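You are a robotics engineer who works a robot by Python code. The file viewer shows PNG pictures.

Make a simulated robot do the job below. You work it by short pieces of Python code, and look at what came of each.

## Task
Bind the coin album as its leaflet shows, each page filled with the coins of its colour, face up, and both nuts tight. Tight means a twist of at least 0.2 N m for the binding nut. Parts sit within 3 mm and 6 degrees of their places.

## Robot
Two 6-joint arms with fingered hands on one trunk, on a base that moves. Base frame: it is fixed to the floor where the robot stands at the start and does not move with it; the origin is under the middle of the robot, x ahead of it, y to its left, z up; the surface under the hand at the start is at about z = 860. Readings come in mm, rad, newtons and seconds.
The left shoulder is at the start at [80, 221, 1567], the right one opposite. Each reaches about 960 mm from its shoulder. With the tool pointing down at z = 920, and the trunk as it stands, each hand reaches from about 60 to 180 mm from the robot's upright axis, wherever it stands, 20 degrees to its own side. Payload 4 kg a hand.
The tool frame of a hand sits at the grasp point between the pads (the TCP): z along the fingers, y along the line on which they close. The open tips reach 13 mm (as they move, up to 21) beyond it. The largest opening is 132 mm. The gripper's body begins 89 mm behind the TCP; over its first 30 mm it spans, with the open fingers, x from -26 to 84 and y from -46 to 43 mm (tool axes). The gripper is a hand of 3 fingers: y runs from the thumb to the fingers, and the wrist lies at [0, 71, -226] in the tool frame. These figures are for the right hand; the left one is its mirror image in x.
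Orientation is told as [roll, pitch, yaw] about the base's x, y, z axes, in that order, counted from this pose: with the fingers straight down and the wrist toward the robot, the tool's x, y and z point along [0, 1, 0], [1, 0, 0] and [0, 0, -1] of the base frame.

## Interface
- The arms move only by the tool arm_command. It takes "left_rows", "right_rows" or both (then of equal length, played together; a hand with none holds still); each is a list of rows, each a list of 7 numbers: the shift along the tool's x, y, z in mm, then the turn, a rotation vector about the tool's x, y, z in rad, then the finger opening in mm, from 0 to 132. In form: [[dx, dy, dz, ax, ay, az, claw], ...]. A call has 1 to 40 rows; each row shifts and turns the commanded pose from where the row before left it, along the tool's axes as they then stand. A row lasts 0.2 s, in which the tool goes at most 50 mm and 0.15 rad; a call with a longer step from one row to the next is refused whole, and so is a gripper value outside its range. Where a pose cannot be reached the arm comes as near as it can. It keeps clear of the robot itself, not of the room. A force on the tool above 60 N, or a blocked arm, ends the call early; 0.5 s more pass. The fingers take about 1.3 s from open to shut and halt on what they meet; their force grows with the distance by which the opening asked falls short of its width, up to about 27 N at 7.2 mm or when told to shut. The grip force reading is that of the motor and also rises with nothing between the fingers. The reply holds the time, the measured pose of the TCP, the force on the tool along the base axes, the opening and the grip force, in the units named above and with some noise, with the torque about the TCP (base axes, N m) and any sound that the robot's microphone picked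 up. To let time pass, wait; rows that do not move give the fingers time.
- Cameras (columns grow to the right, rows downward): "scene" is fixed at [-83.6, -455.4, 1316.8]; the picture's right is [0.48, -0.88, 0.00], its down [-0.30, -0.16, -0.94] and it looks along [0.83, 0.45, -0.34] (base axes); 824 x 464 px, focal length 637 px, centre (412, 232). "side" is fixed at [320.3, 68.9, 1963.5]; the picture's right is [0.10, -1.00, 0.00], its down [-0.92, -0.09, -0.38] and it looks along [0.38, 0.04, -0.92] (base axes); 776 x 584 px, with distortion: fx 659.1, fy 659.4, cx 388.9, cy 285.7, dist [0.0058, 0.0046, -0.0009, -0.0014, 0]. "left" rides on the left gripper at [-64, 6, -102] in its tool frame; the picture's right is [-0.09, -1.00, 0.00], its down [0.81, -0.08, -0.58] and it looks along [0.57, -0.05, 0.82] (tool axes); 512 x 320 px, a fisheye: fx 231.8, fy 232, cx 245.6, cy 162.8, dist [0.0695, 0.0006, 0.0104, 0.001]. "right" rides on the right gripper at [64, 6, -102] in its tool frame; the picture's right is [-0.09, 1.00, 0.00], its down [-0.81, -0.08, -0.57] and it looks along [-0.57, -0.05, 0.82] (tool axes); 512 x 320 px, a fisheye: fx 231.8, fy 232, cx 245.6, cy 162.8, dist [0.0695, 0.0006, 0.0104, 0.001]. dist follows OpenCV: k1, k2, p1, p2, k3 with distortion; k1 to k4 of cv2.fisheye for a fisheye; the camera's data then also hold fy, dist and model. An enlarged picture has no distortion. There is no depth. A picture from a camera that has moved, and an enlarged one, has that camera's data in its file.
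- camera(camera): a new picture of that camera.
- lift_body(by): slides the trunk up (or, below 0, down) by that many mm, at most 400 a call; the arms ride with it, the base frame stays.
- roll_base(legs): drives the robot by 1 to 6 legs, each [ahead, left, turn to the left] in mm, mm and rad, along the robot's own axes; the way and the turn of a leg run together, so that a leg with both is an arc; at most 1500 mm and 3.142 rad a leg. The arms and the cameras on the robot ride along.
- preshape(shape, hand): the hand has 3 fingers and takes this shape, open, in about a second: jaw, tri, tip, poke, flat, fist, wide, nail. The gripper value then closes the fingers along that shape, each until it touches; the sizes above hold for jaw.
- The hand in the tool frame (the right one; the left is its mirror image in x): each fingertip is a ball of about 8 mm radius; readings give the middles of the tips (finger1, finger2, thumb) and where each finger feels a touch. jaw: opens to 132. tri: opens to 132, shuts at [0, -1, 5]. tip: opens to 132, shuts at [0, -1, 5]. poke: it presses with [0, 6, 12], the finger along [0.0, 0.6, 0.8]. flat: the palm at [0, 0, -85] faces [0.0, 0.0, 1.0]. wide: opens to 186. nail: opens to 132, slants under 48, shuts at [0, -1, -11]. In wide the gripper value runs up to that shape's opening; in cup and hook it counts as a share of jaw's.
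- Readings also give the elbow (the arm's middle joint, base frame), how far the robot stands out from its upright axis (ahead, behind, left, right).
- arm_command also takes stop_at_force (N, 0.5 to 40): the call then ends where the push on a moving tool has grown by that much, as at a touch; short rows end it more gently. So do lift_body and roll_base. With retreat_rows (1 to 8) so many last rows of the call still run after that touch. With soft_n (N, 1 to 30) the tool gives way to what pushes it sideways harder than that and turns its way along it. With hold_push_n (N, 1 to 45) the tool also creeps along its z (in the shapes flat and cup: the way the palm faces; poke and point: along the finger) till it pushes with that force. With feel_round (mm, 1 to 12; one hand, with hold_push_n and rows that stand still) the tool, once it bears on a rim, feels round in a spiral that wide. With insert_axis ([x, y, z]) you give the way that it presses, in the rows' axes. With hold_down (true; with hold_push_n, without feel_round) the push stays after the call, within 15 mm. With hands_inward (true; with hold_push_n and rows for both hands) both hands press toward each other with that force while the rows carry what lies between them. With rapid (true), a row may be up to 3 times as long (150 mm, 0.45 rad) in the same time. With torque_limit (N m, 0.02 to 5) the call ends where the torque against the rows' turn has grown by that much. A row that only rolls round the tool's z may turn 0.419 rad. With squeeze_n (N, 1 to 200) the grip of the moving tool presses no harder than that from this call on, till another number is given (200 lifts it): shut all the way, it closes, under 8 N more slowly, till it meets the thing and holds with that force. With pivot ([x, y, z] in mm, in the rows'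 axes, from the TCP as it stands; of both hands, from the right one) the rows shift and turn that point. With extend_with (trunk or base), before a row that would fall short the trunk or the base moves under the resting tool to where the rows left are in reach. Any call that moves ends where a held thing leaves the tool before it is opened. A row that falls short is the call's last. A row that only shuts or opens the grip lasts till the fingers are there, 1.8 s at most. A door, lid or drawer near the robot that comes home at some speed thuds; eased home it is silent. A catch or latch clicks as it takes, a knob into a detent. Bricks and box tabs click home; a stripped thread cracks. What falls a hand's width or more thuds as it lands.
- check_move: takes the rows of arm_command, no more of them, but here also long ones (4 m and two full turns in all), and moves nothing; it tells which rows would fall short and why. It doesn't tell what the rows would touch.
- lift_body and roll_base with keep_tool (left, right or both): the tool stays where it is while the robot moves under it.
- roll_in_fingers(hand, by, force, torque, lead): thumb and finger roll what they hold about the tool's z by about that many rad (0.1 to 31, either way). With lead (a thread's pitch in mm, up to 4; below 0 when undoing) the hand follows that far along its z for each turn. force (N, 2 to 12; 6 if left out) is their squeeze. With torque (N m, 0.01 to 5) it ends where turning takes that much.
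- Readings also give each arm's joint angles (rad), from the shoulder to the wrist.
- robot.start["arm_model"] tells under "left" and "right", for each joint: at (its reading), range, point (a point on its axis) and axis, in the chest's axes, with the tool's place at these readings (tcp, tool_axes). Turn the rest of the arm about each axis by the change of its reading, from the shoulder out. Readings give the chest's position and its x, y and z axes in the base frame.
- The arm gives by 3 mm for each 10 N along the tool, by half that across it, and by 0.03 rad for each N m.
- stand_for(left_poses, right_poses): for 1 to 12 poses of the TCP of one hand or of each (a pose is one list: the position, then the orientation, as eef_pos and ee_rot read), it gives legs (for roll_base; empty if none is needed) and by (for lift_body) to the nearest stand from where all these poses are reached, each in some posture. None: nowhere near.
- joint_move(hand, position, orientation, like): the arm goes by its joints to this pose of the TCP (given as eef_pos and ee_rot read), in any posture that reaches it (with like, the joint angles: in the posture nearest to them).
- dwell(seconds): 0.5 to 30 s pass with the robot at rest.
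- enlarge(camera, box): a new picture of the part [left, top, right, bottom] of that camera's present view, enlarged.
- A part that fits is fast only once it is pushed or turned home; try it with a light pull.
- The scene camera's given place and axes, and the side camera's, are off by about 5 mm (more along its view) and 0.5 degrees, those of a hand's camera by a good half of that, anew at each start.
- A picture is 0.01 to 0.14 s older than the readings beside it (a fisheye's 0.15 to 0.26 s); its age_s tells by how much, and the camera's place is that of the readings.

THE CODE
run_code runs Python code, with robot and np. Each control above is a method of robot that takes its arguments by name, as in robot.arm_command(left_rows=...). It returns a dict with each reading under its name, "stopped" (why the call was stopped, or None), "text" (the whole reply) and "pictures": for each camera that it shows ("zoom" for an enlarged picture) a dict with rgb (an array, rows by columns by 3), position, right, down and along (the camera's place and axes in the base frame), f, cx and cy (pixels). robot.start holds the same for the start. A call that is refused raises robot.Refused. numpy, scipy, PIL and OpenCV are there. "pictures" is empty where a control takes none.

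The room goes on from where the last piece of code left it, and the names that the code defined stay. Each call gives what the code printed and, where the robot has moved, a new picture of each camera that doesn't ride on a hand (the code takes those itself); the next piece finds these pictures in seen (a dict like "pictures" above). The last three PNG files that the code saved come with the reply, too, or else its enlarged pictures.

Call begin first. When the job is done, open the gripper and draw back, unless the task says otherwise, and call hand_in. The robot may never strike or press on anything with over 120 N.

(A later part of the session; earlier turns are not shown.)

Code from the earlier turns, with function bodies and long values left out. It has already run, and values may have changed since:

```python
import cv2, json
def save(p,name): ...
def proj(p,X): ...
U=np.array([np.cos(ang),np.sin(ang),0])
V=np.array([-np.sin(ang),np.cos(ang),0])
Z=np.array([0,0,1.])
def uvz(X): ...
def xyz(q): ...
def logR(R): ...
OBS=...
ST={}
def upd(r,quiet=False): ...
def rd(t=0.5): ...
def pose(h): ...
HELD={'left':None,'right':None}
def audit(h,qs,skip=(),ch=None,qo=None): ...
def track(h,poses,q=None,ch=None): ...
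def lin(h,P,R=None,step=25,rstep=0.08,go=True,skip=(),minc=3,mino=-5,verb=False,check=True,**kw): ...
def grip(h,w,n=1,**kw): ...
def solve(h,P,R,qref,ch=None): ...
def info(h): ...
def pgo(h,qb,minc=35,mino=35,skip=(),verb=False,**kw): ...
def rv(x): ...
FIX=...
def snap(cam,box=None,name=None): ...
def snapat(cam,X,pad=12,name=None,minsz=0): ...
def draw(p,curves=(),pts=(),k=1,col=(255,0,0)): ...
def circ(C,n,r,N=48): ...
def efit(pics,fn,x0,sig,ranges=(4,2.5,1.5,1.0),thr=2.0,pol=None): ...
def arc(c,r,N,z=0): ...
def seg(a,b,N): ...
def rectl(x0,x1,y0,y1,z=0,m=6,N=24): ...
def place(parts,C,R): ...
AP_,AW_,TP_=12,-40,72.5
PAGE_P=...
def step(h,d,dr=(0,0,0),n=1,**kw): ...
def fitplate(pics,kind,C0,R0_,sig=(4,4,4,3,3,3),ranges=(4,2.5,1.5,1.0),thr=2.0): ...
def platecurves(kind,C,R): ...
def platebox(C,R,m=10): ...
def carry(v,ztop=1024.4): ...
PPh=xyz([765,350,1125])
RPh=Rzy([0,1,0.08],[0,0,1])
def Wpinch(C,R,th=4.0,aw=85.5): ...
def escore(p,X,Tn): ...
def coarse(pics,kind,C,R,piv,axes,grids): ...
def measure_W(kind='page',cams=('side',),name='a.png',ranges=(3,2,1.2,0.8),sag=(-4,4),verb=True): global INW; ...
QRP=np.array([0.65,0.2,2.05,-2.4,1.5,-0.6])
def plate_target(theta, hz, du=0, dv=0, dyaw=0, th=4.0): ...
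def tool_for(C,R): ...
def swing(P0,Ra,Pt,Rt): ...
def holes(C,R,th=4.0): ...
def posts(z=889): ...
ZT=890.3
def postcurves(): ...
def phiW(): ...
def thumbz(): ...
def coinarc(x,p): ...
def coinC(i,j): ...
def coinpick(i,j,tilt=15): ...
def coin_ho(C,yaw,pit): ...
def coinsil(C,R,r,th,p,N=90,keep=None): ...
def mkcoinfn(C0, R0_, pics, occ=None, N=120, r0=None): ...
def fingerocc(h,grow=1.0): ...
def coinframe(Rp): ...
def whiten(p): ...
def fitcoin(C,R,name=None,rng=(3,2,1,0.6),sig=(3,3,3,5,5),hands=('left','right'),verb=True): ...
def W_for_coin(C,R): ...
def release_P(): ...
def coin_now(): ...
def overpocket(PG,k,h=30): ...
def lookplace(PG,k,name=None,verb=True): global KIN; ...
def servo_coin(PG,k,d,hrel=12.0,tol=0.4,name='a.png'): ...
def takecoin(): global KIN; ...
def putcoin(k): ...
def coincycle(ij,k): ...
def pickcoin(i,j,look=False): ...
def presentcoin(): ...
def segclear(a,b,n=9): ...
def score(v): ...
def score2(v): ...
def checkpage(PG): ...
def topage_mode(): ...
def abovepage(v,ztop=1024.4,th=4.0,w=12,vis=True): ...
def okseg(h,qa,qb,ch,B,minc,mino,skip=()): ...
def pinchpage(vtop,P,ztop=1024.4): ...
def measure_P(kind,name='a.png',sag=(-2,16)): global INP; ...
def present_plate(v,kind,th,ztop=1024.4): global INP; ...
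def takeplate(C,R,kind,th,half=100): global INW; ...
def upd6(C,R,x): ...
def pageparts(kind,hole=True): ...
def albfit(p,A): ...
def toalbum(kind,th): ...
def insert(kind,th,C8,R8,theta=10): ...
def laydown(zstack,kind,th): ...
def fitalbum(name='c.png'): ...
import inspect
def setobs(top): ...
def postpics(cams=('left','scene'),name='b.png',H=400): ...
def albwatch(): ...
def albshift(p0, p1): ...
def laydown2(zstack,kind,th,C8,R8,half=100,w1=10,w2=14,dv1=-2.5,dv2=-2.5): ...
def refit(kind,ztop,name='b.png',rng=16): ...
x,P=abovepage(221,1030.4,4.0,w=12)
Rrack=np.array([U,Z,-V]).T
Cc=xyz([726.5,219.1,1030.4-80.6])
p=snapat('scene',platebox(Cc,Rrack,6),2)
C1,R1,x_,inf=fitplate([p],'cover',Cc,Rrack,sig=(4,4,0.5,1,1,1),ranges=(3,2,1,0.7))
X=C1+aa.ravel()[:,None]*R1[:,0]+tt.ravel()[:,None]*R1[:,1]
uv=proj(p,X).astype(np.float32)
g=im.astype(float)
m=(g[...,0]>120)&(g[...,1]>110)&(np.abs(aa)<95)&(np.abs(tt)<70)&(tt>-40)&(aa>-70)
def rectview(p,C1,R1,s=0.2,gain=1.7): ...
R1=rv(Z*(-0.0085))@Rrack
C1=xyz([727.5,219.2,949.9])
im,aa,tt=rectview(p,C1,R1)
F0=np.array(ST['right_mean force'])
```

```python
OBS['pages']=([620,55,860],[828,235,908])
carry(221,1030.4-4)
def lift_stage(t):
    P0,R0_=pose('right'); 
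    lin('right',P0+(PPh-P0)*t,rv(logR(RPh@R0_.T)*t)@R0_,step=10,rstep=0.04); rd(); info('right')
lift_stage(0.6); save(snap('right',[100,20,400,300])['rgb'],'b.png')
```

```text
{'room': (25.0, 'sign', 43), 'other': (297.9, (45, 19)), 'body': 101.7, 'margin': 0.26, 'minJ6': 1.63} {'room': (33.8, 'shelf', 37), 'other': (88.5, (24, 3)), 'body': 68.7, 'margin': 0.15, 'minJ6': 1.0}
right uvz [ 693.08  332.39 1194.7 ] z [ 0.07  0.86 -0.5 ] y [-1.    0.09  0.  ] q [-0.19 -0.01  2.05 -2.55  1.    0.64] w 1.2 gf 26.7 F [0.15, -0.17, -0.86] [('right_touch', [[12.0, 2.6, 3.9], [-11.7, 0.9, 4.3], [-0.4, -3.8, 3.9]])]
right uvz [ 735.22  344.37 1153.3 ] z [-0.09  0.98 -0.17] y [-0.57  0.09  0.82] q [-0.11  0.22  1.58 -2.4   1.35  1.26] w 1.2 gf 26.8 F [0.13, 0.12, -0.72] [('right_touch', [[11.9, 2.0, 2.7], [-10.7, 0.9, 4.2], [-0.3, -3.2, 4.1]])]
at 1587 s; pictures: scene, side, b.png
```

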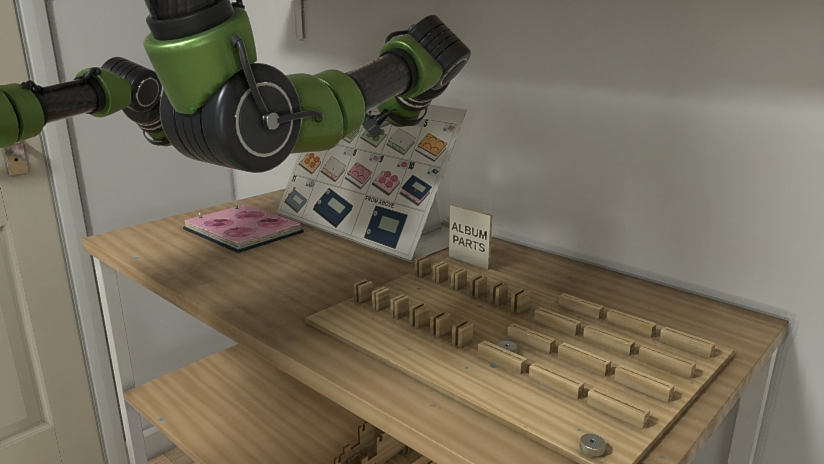

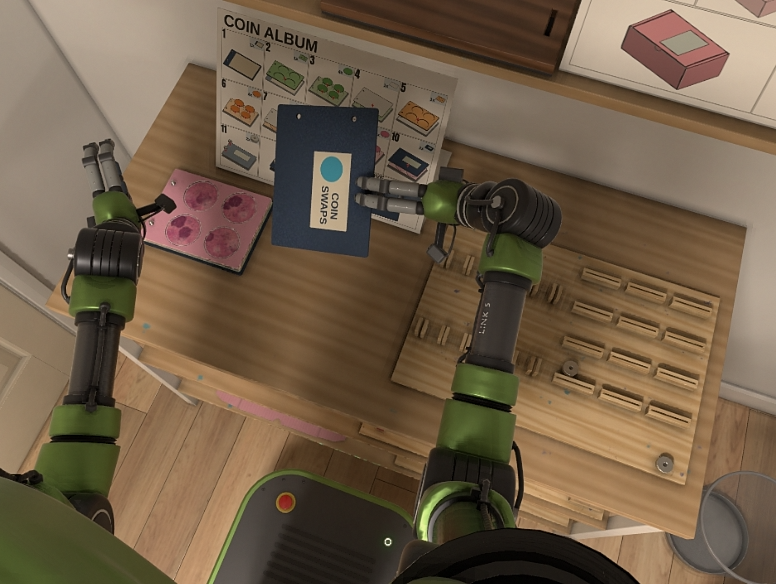

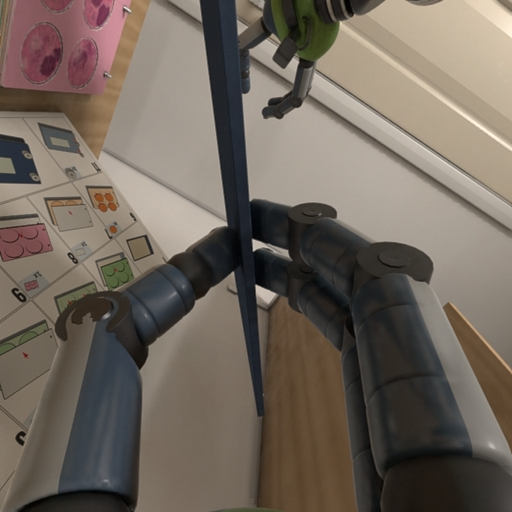

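```python
lift_stage(1.0); rd(1.0)
INP=(np.array([-11.0,2.0,80.6-9.9]),np.array([[1,0,0],[0,0,1],[0,-1,0.]]))
C6,R6=measure_P('cover',sag=(0,24)); print('sag',np.degrees(np.arcsin(INP[1][1,1])))
```

```text
right uvz [ 765.2   349.02 1125.2 ] z [-0.    1.    0.08] y [-0.   -0.08  1.  ] q [-0.08  0.37  1.16 -2.19  1.48  1.58] w 1.2 gf 27.1 F [0.04, -0.39, -1.13] [('right_touch', [[11.7, 1.4, 3.5], [-10.4, 1.1, 4.2], [0.5, -3.3, 3.3]])]
coarse (np.float64(9.0), np.float64(2.0)) [ 4.22  3.14  6.64  0.97 -1.22 -0.08] 201 296 0.29 tips on page [[15.5, 62.1, -2.4], [-8.2, 62.0, -3.9], [3.4, 61.7, -17.4]]
sag 9.553331389984901
at 1593 s; pictures: scene, side, a.png
```

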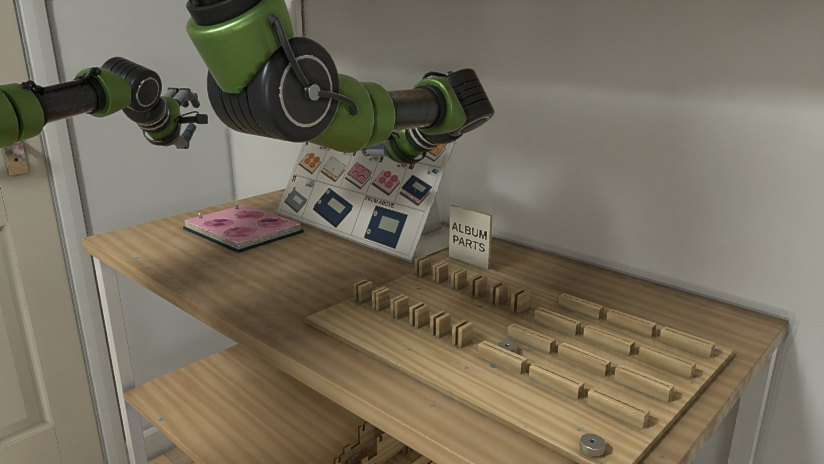

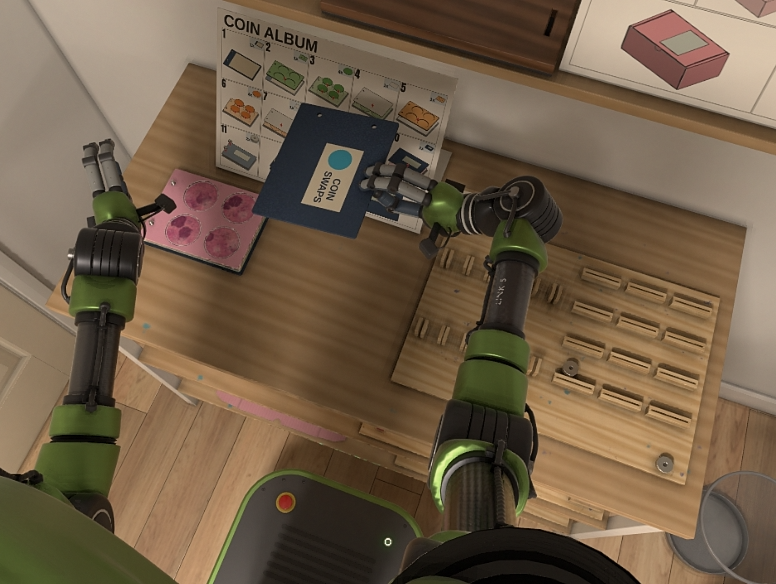

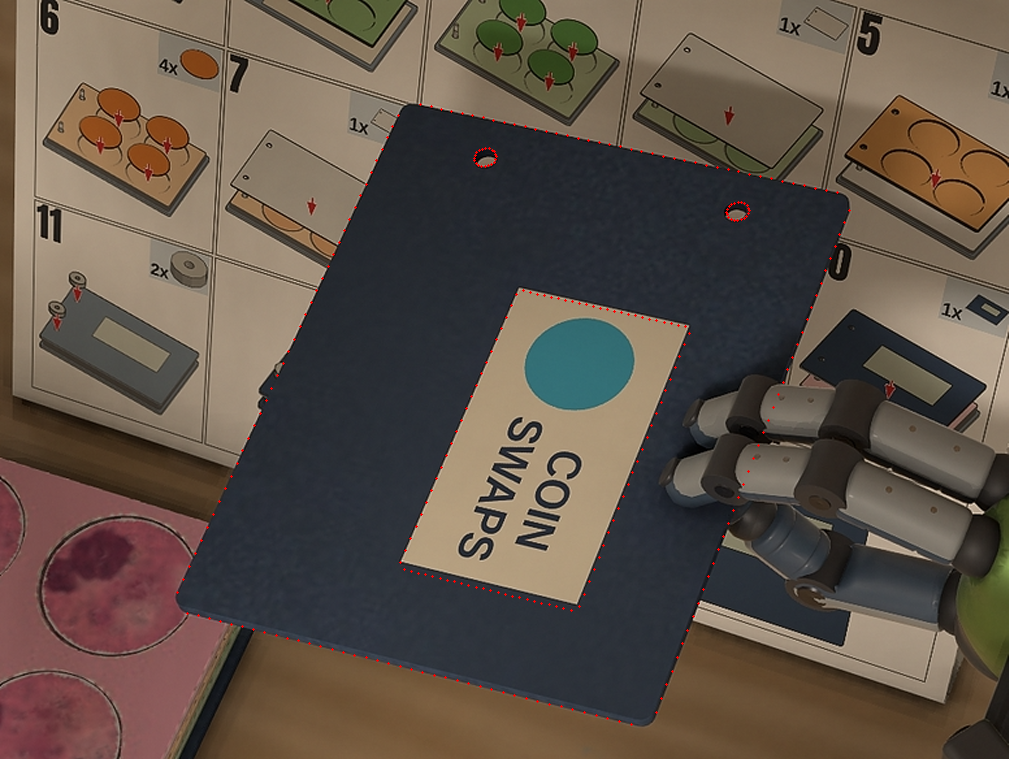

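```python
CD=np.array([-103.5,103.5,80.6,-39.8,70.4,-15.4,45.0,-16.0,14.7,18.1]); THV=4.0
def coverparts(C,R,cam,D=None,N=40):
    D=CD if D is None else D; o=(np.array(cam)-C)@R; a0,a1,hw=D[:3]; m=6
    zz=lambda vis: -THV if vis else 0
    parts=[seg([a0,-hw+m,zz(o[0]<a0)],[a0,hw-m,zz(o[0]<a0)],N),seg([a1,-hw+m,zz(o[0]>a1)],[a1,hw-m,zz(o[0]>a1)],N),
           seg([a0+m,-hw,zz(o[1]<-hw)],[a1-m,-hw,zz(o[1]<-hw)],N),seg([a0+m,hw,zz(o[1]>hw)],[a1-m,hw,zz(o[1]>hw)],N)]
    return parts+rectl(*D[3:7],m=2,N=24)+[arc((D[7],D[8]),D[9],40)]
Pp,Rp=pose('right'); tips=Pp+np.array(ST['right_fingertips'])@Rp.T; mid=(tips[0]+tips[1])/4+tips[2]/2
o=FIX['side'][0]; dd=(o-C6)/np.linalg.norm(o-C6); dz=(mid-C6)@R6[:,2]+2.0; C0=C6+dd*dz/(dd@R6[:,2]); print(dz)
ps=snapat('side',platebox(C0,R6,8),3)
C0=C0-R6[:,0]*0.5
def fn(x,p):
    C,R=upd6(C0,R6,x[:6]); return place(coverparts(C0,R6,p['position'],CD+x[6:]),C,R)
x,inf=efit([ps],fn,np.zeros(16),[3,3,0.05,2,2,2,0.02,1,1,1,1,1,1,1,1,1],ranges=(3,2,1.2,0.7)); print(x.round(2),inf['inl'],inf['n'],inf['med'])
C,R=upd6(C0,R6,x[:6]); print('tips',((tips-C)@R).round(1))
aa,tt=np.meshgrid(np.arange(-110,110,0.2),np.arange(88,-88,-0.2))
im,aa,tt=rectview(ps,C,R,gain=2.5)
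for a_,t_ in place(coverparts(C,R,ps['position'],CD+x[6:])+[arc((-88,s*45),3.7,20) for s in (1,-1)],np.zeros(3),np.eye(3))[0][:,:2]: cv2.circle(im,(int(round((a_+110)*5)),int(round((88-t_)*5))),1,(255,0,0),-1)
save(im,'a.png'); xcov=x.copy()
```

```text
-8.28385675235186
[-0.81 -0.46  0.    0.07 -0.33  0.05 -0.    0.7   0.44 -0.03 -0.26  0.27  0.01 -0.15  0.17 -0.01] 285 296 0.03
tips [[21.9 65.8  5.8]
 [-1.8 65.7  4.3]
 [ 9.7 65.5 -9.2]]
at 1593 s; pictures: a.png
```

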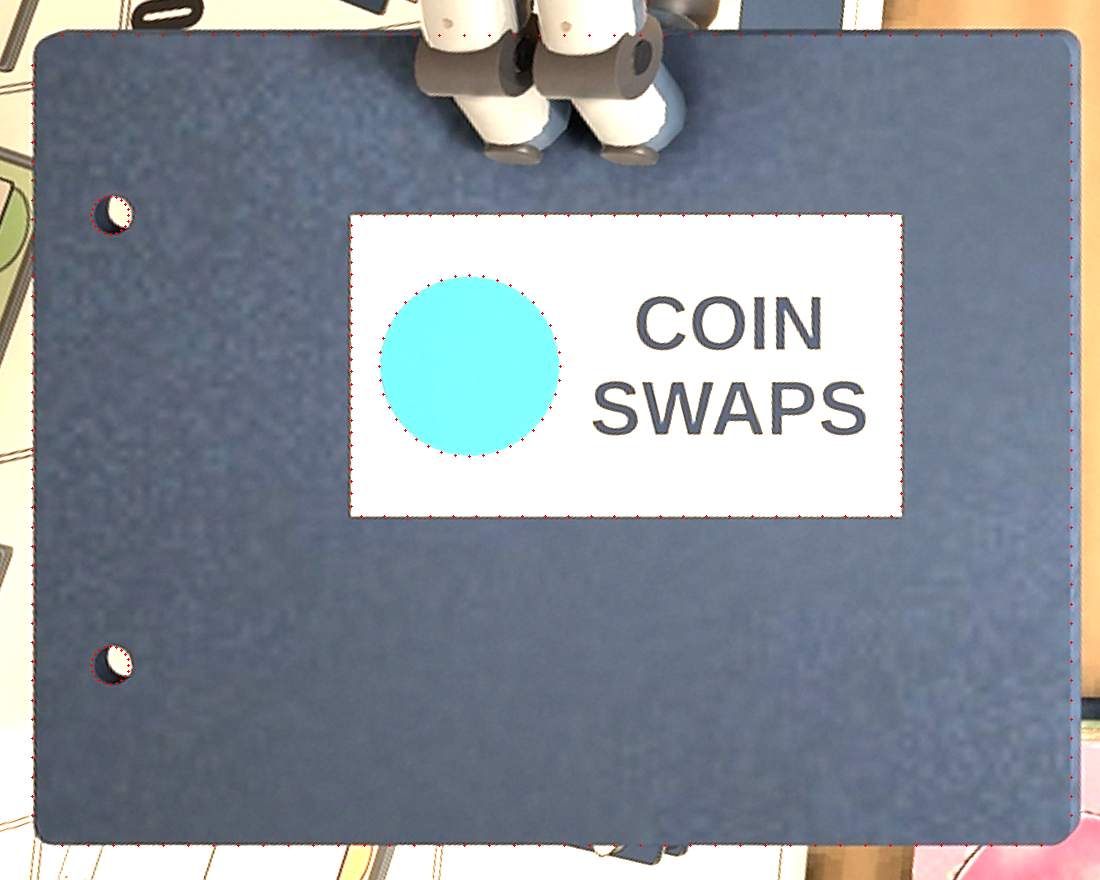

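```python
CD=CD+xcov[6:]; CD[[0,1,3,4,7]]-=0.5; C6=C+R[:,0]*0.5; R6=R; print(CD)
CVIEW=(C6,R6); _pp3=pageparts
def pageparts(kind,hole=True):
    if kind=='cover': return coverparts(*CVIEW,FIX['side'][0])
    return _pp3(kind)
th=4.0; half=104; dep=14
C,R=C6,R6
PW,RW=Wpinch(C,R,th,half-dep)
qw=solve('left',PW-60*RW[:,2],RW,[-0.44,-0.38,1.99,-0.45,-0.84,0.61]); pgo('left',qw,mino=25)
lin('left',PW-35*RW[:,2],RW,mino=-20); rd()
pl=snap('left',[160,40,340,260]); C0=C
fn=lambda x,p: place([seg([half,-50,z],[half,50,z],50) for z in (0,-th)],*upd6(C0,R,[0,0,x[0],x[1],0,0]))
best=max((escore(pl,*fn([z,r_],pl)),z,r_) for z in np.arange(-4,4.1,0.4) for r_ in (-1.5,0,1.5))
x,inf=efit([pl],fn,best[1:],[1,1.5],ranges=(0.8,0.5)); C,R=upd6(C0,R,[0,0,x[0],x[1],0,0]); print('edge fix',x,inf['inl'])
save(draw(pl,[fn(x,pl)[0][::3]],k=1.5),'b.png'); info('left')
```

```text
[-104.    103.7    81.04  -40.33   69.64  -15.13   45.01  -16.65   14.87   18.09]
edge fix [ 1.72 -0.12] 54
left uvz [ 647.03  414.25 1121.4 ] z [ 1.    0.03 -0.01] y [0.01 0.09 1.  ] q [-0.58 -0.5   2.11 -0.53 -0.89  0.84] w 29.6 gf 0.0 F [-0.34, 0.04, -0.14] []
at 1599 s; pictures: scene, side, b.png
```

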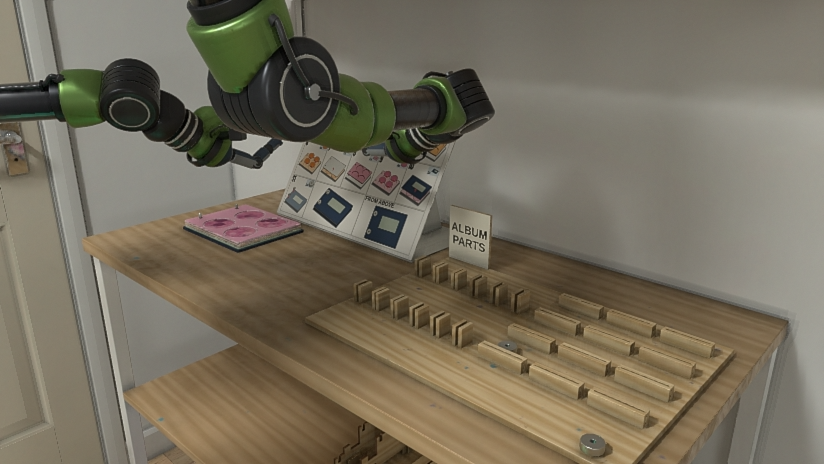

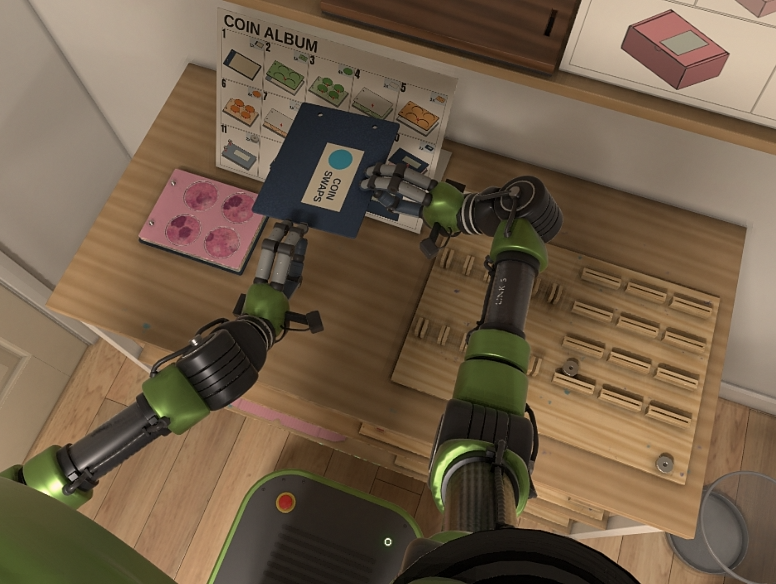

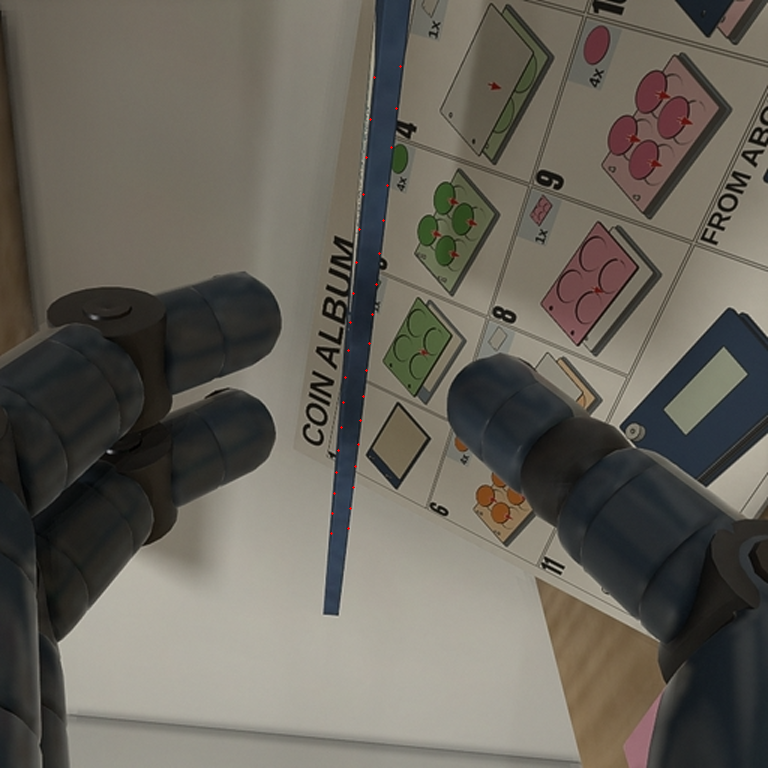

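```python
PW,RW2=Wpinch(C,R,th,half-dep); P=pl['P']
r=step('left',PW-P,n=6,stop_at_force=3); assert not r['stopped']; rd()
grip('left',10); grip('left',0,n=3,squeeze_n=200); rd(); info('left')
assert ST['left_gripper_force']>20 and all(t is not None for t in ST['left_touch'])
P,Rw=pose('left'); INW=(Rw.T@(C-P),Rw.T@R)
for w in (7,12,20,30,40):
    grip('right',w); rd(); C7,R7=measure_W('cover',sag=(-1,7),name=None); CVIEW=(C7,R7); print(w,ST['left_mean force'],ST['right_mean force'],ST.get('right_touch'))
C7,R7=measure_W('cover',sag=(-1,2)); save(snap('right',[100,20,400,300])['rgb'],'b.png')
```

```text
left uvz [ 683.13  417.57 1121.2 ] z [ 1.    0.03 -0.02] y [0.01 0.09 1.  ] q [-0.48 -0.42  2.06 -0.43 -0.88  0.71] w 1.2 gf 27.2 F [2.03, -1.75, 0.82] [('left_touch', [[-11.8, 2.1, 4.9], [11.9, 2.5, 4.7], [-0.4, -1.7, 2.6]])]
coarse (np.float64(4.5), np.float64(1.5)) [ 0.73  0.94  0.46  5.49  0.4  -0.66] 270 296 0.04 sag deg 4.11 tips on page [[85.0, 9.8, 5.4], [84.8, -14.3, 4.0], [84.9, -3.4, -9.3]]
7 [0.11, -0.41, 0.46] [-0.37, 0.06, -1.19] [None, None, [-1.3, -4.3, 5.4]]
coarse (np.float64(1.5), np.float64(0.0)) [ 0.09 -0.2   0.12 -0.04  0.2   0.28] 272 296 0.05 sag deg 5.5 tips on page [[85.2, 9.7, 5.4], [84.8, -14.4, 4.1], [84.6, -3.4, -9.3]]
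12 [0.39, 0.33, -0.04] [-0.24, 0.43, -1.2] [None, None, [-1.3, -7.2, 5.1]]
coarse (np.float64(4.0), np.float64(0.5)) [ 0.16  0.12  0.45  0.04  0.39 -0.15] 275 296 0.07 sag deg 9.27 tips on page [[85.7, 9.7, 5.2], [85.0, -14.4, 3.9], [85.0, -3.2, -9.8]]
20 [0.24, 0.38, 0.09] [-0.22, -0.44, -0.6] [None, None, [-0.6, -12.3, 6.1]]
coarse (np.float64(2.5), np.float64(-0.5)) [-0.13  0.02  0.05 -1.21  0.15 -0.01] 271 296 0.07 sag deg 11.69 tips on page [[86.1, 9.6, 5.4], [85.4, -14.4, 3.8], [83.3, -3.3, -8.9]]
30 [0.47, 0.02, 0.19] [-0.2, -0.37, -0.58] [None, None, [-2.5, -16.1, 5.5]]
coarse (np.float64(2.5), np.float64(-0.5)) [-0.1   0.11  0.18 -1.33  0.14 -0.08] 270 296 0.08 sag deg 14.11 tips on page [[86.7, 10.2, 4.3], [85.0, -14.3, 4.8], [85.0, -2.2, -10.0]]
40 [0.32, 0.28, -0.03] [-0.2, 0.22, -0.25] [None, None, [-1.8, -21.9, 5.1]]
coarse (np.float64(0.0), np.float64(0.0)) [ 0.1   0.07  0.1   0.01 -0.01  0.  ] 272 296 0.09 sag deg 14.11 tips on page [[86.6, 10.1, 4.2], [84.9, -14.4, 4.7], [84.9, -2.3, -10.1]]
at 1612 s; pictures: scene, side, a.png, b.png
```

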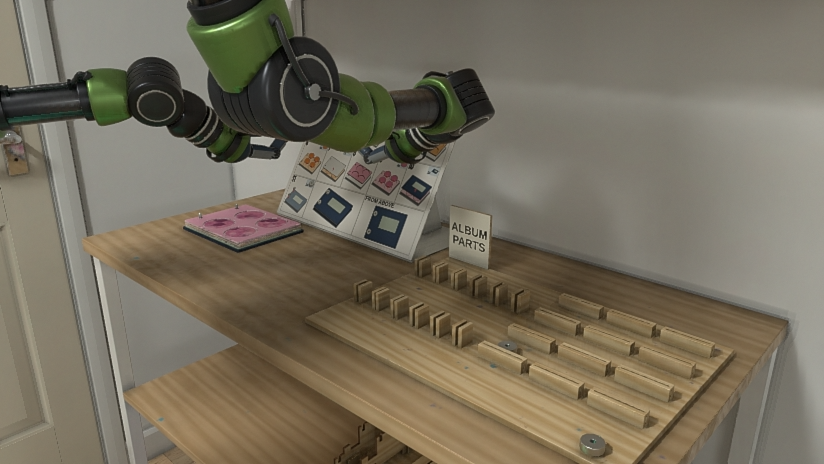

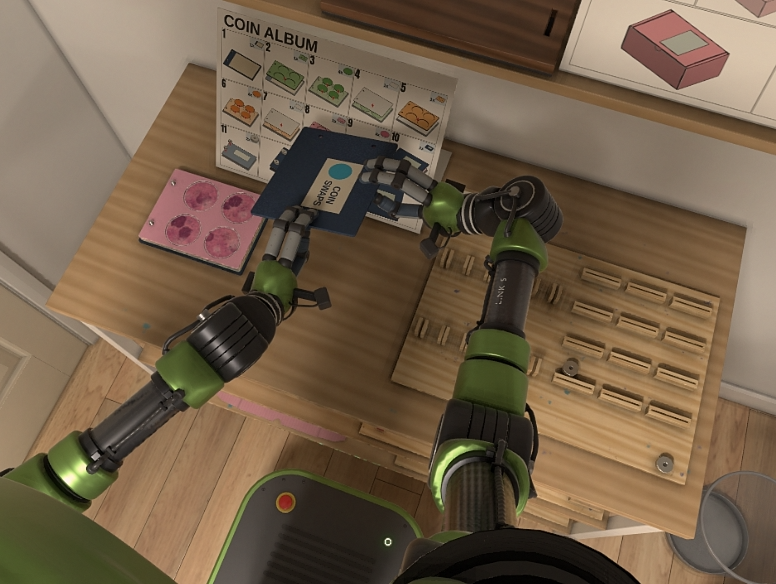

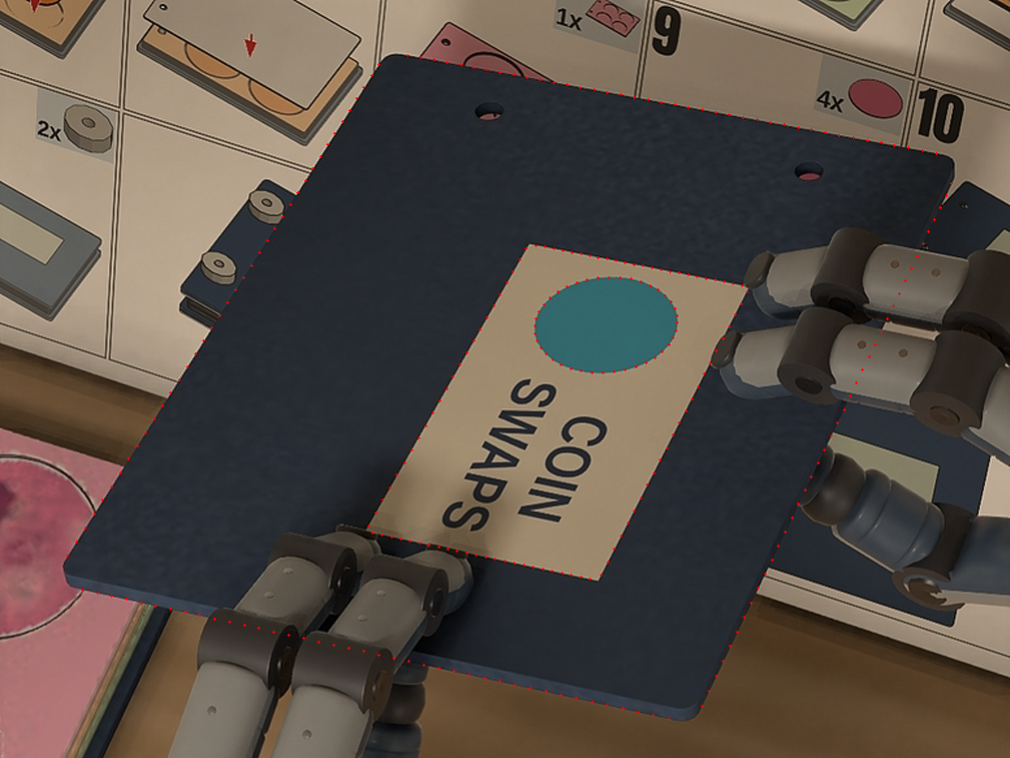

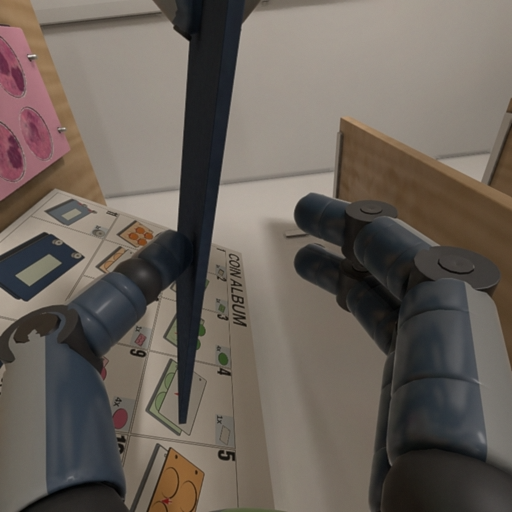

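```python
for w in (50,60,70,80):
    grip('right',w); rd(1.5); C7,R7=measure_W('cover',sag=(-1,7),name=None); CVIEW=(C7,R7); print(w,ST['left_mean force'],ST['right_mean force'],ST.get('right_touch'),ST['left_width'])
    if ST.get('right_touch') is None or all(t is None for t in ST['right_touch']): break
C7,R7=measure_W('cover',sag=(-1,2)); save(np.hstack([snap('right',[100,20,400,300])['rgb'],snap('left',[100,20,400,300])['rgb']]),'b.png')
```

```text
coarse (np.float64(1.5), np.float64(-0.5)) [-0.2  -0.42 -0.37 -1.78 -0.2   0.49] 264 296 0.08 sag deg 15.73 tips on page [[86.9, 10.0, 4.6], [85.3, -14.5, 4.6], [83.1, -2.7, -9.3]]
50 [0.03, 0.11, -0.07] [-0.09, 0.04, -0.39] None 1.2
coarse (np.float64(0.0), np.float64(0.0)) [-0.03 -0.02 -0.02  0.    0.   -0.  ] 267 296 0.08 sag deg 15.73 tips on page [[86.9, 10.0, 4.6], [85.4, -14.5, 4.6], [83.1, -2.7, -9.3]]
at 1615 s; pictures: scene, side, a.png, b.png
```

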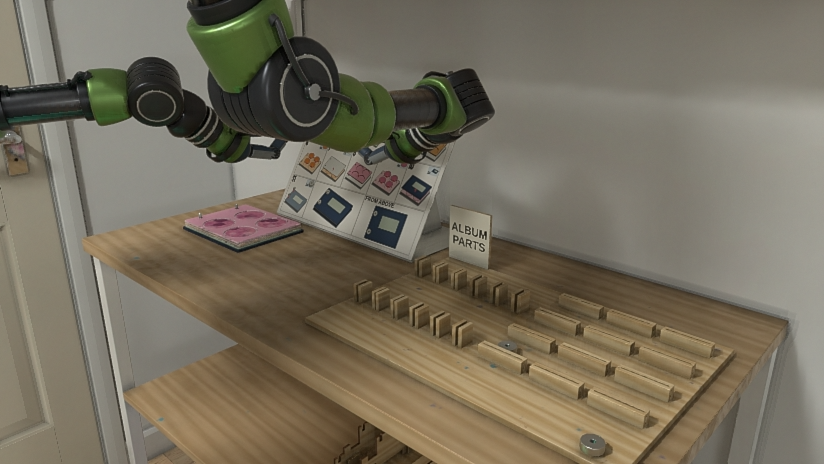

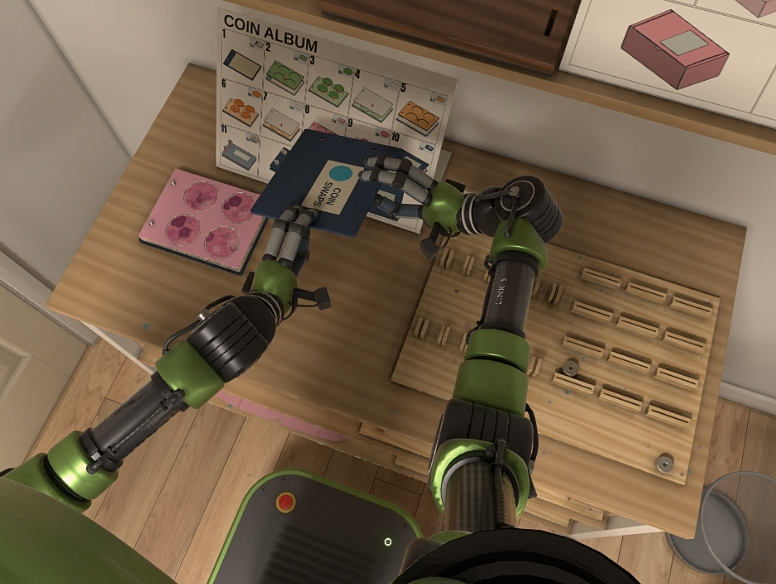

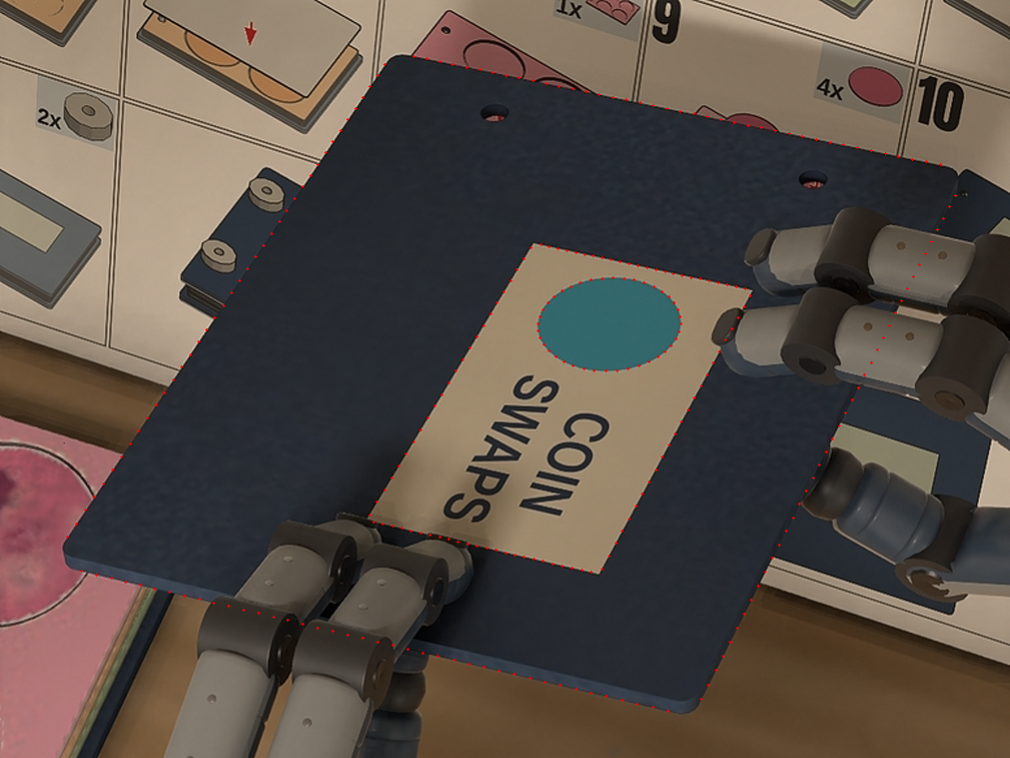

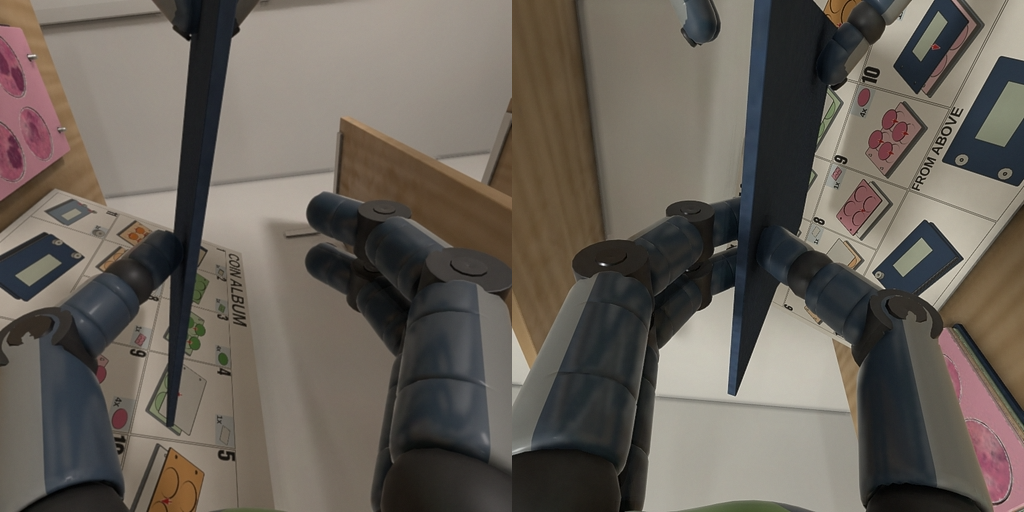

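```python
last=15.73
for w in (60,70,80,92):
    grip('right',w); rd(1.5); C7,R7=measure_W('cover',sag=(-1,7),name=None); CVIEW=(C7,R7); s=np.degrees(np.arcsin(INW[1][1,0])); print(w,ST['left_mean force'],ST['right_mean force'],ST.get('right_touch'),ST['left_width'])
    if s<last+0.4: break
    last=s
C7,R7=measure_W('cover',sag=(-1,2)); save(np.hstack([snap('right',[100,20,400,300])['rgb'],snap('left',[100,20,400,300])['rgb']]),'b.png')
```

```text
coarse (np.float64(0.5), np.float64(-0.5)) [-0.06 -0.29 -0.2  -0.46 -0.14  0.39] 268 296 0.08 sag deg 16.31 tips on page [[87.0, 10.0, 4.7], [85.6, -14.5, 4.6], [84.1, -3.1, -10.3]]
60 [-0.04, 0.13, -0.03] [0.14, -0.11, 0.01] None 1.2
coarse (np.float64(0.0), np.float64(0.0)) [-0.07  0.   -0.01  0.02  0.07 -0.03] 262 296 0.08 sag deg 16.27 tips on page [[87.1, 10.0, 4.8], [85.6, -14.5, 4.6], [84.2, -3.1, -10.2]]
70 [0.12, 0.04, -0.27] [-0.03, -0.11, -0.14] None 1.0
coarse (np.float64(0.0), np.float64(0.0)) [-0.01 -0.01 -0.01  0.    0.   -0.  ] 263 296 0.08 sag deg 16.26 tips on page [[87.1, 10.0, 4.8], [85.6, -14.5, 4.7], [84.2, -3.1, -10.2]]
at 1619 s; pictures: scene, side, a.png, b.png
```

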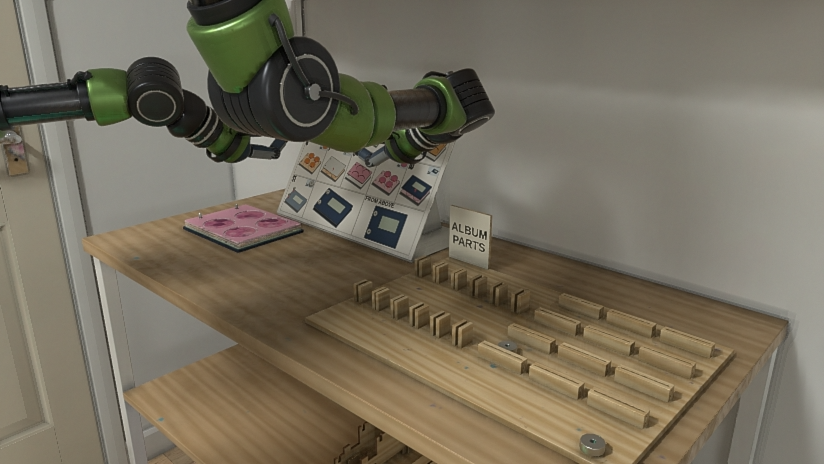

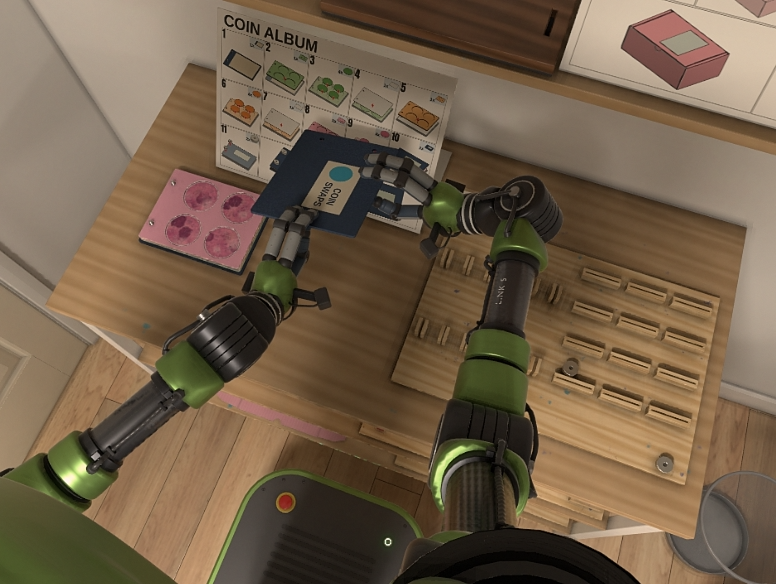

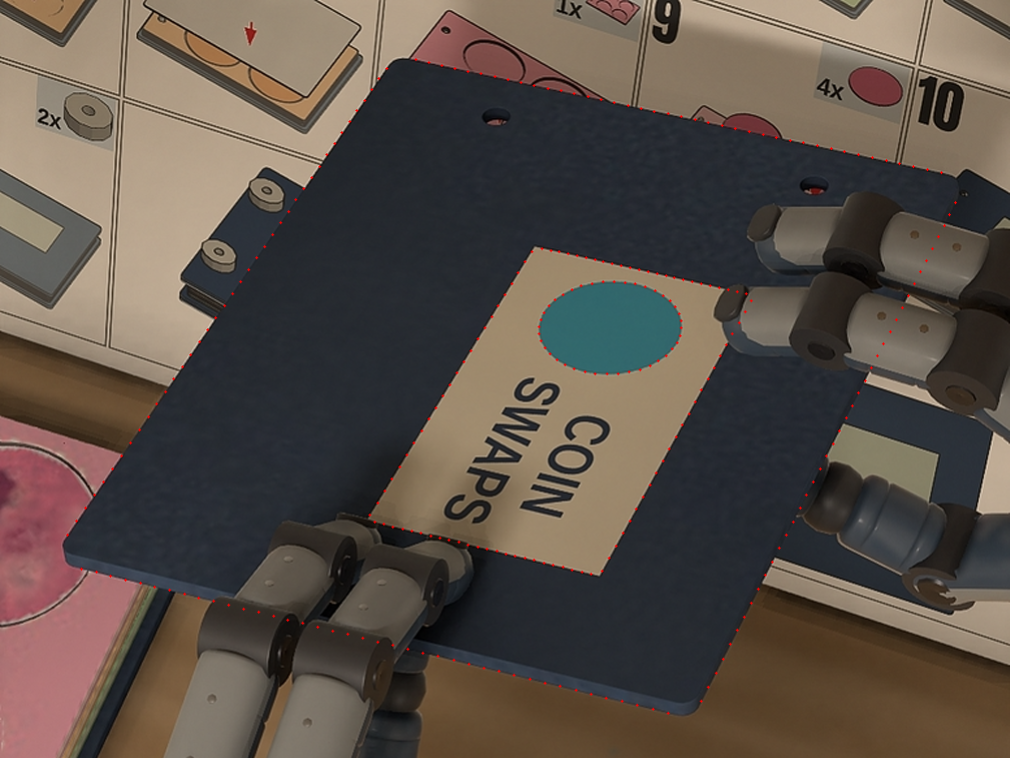

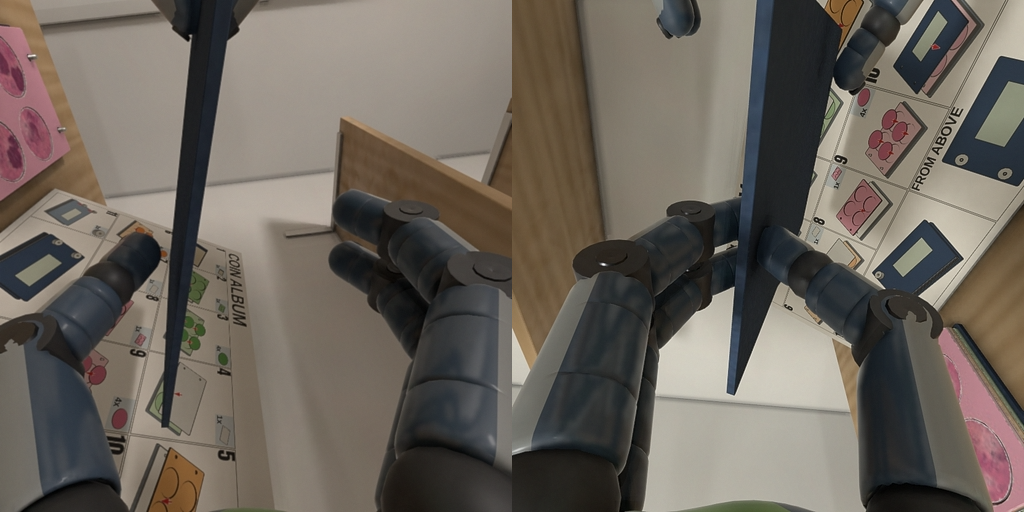

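```python
P,R=pose('right'); step('right',-R[:,2]*45,n=4); HELD['right']=None; grip('right',36)
P,R=pose('right'); lin('right',P+xyz([-30,-120,40])); rd()
def held_plate():
    pts=np.array([(a,t,-2) for a in np.linspace(-103,103,9) for t in np.linspace(-80,80,7) if (abs(a)>102 or abs(t)>79) and not (a>102 and abs(t)<30)],float)
    return np.c_[INW[0]+pts@INW[1].T,np.full(len(pts),4)]
C7,R7=measure_W('cover',sag=(-2,4)); HELD['left']=held_plate()
def fitheld(kind,th,name='b.png',verb=True,sag=(-3,3)):
    global INW,CVIEW
    P,Rw=pose('left'); C,R=P+Rw@INW[0],Rw@INW[1]; piv=P+Rw[:,2]*4; CVIEW=(C,R)
    ps=snapat('side',platebox(C,R,8),2)
    s,C,R,g=coarse([ps],kind,C,R,piv,[Rw[:,0],Rw[:,1]],[np.arange(sag[0],sag[1]+.1,0.5),np.arange(-1.5,1.6,0.5)])
    pl=snapat('left',np.vstack([posts(866),holes(C,R)+Z*8]),10)
    top=pageparts(kind); und=[seg([-104,-72,-th],[-104,72,-th],120)]
    C0,R0_=C,R
    fn=lambda x,p: place(top if p['cam']=='side' else und,*upd6(C0,R0_,x))
    x,inf=efit([ps,pl],fn,np.zeros(6),[3]*6,ranges=(3.5,2.5,1.5,0.8)); C,R=upd6(C0,R0_,x); INW=(Rw.T@(C-P),Rw.T@R)
    d=uvz(holes(C,R,th)-posts(ZT))
    if verb: print('inl',inf['inl'],inf['n'],inf['med'],'sag',np.degrees(np.arcsin(INW[1][1,0])).round(1),'tilt',np.degrees(np.arcsin(R[2,0])).round(1),'holes-posts',d.round(2).tolist())
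    if name:
        a=draw(ps,platecurves(kind,C,R)+postcurves()+[circ(X,R[:,2],3.7,12) for X in holes(C,R,0)],k=1.3); b=draw(pl,postcurves()+[place(und,C,R)[0][::4]]+[circ(X,R[:,2],3.7,12) for X in holes(C,R,th)],k=759/512)
        save(np.hstack([a[:758],b[:758]]),name)
    return C,R,d
pgo('right',QRP,minc=25)
upd(robot.lift_body(by=float(1477-ST['chest position'][2]),keep_tool='left')); rd()
P0,Ra=pose('left'); lin('left',P0+xyz([-10,-50,0]),mino=20); rd(); postpics(('side',),'c.png')
C7,R7=measure_W('cover',sag=(-4,4))
Pt,Rt=tool_for(*plate_target(11,ZT+40,th=4)); P0,Ra=pose('left'); ps=swing(P0,Ra,Pt,Rt); qs=track('left',ps); a=audit('left',qs); print(a,len(ps))
```

```text
coarse (np.float64(0.0), np.float64(0.0)) [-0.06 -0.02  0.19  0.21  0.52 -0.02] 279 296 0.08 sag deg 15.97 tips on page [[87.1, 10.0, 5.1], [85.7, -14.5, 4.9], [84.3, -3.1, -9.9]]
coarse (np.float64(-2.0), np.float64(1.5)) [-0.8  -0.3  -0.07 -0.47  0.51 -1.6 ] 279 296 0.06 sag deg 13.68 tips on page [[86.4, 11.4, 4.3], [87.6, -12.5, 5.4], [83.6, -1.5, -9.4]]
{'room': (28.4, 'posts', 22), 'other': (214.7, (3, 20)), 'body': 54.3, 'margin': 0.19, 'minJ6': 1.24} 47
at 1635 s; pictures: scene, side, c.png, a.png
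```

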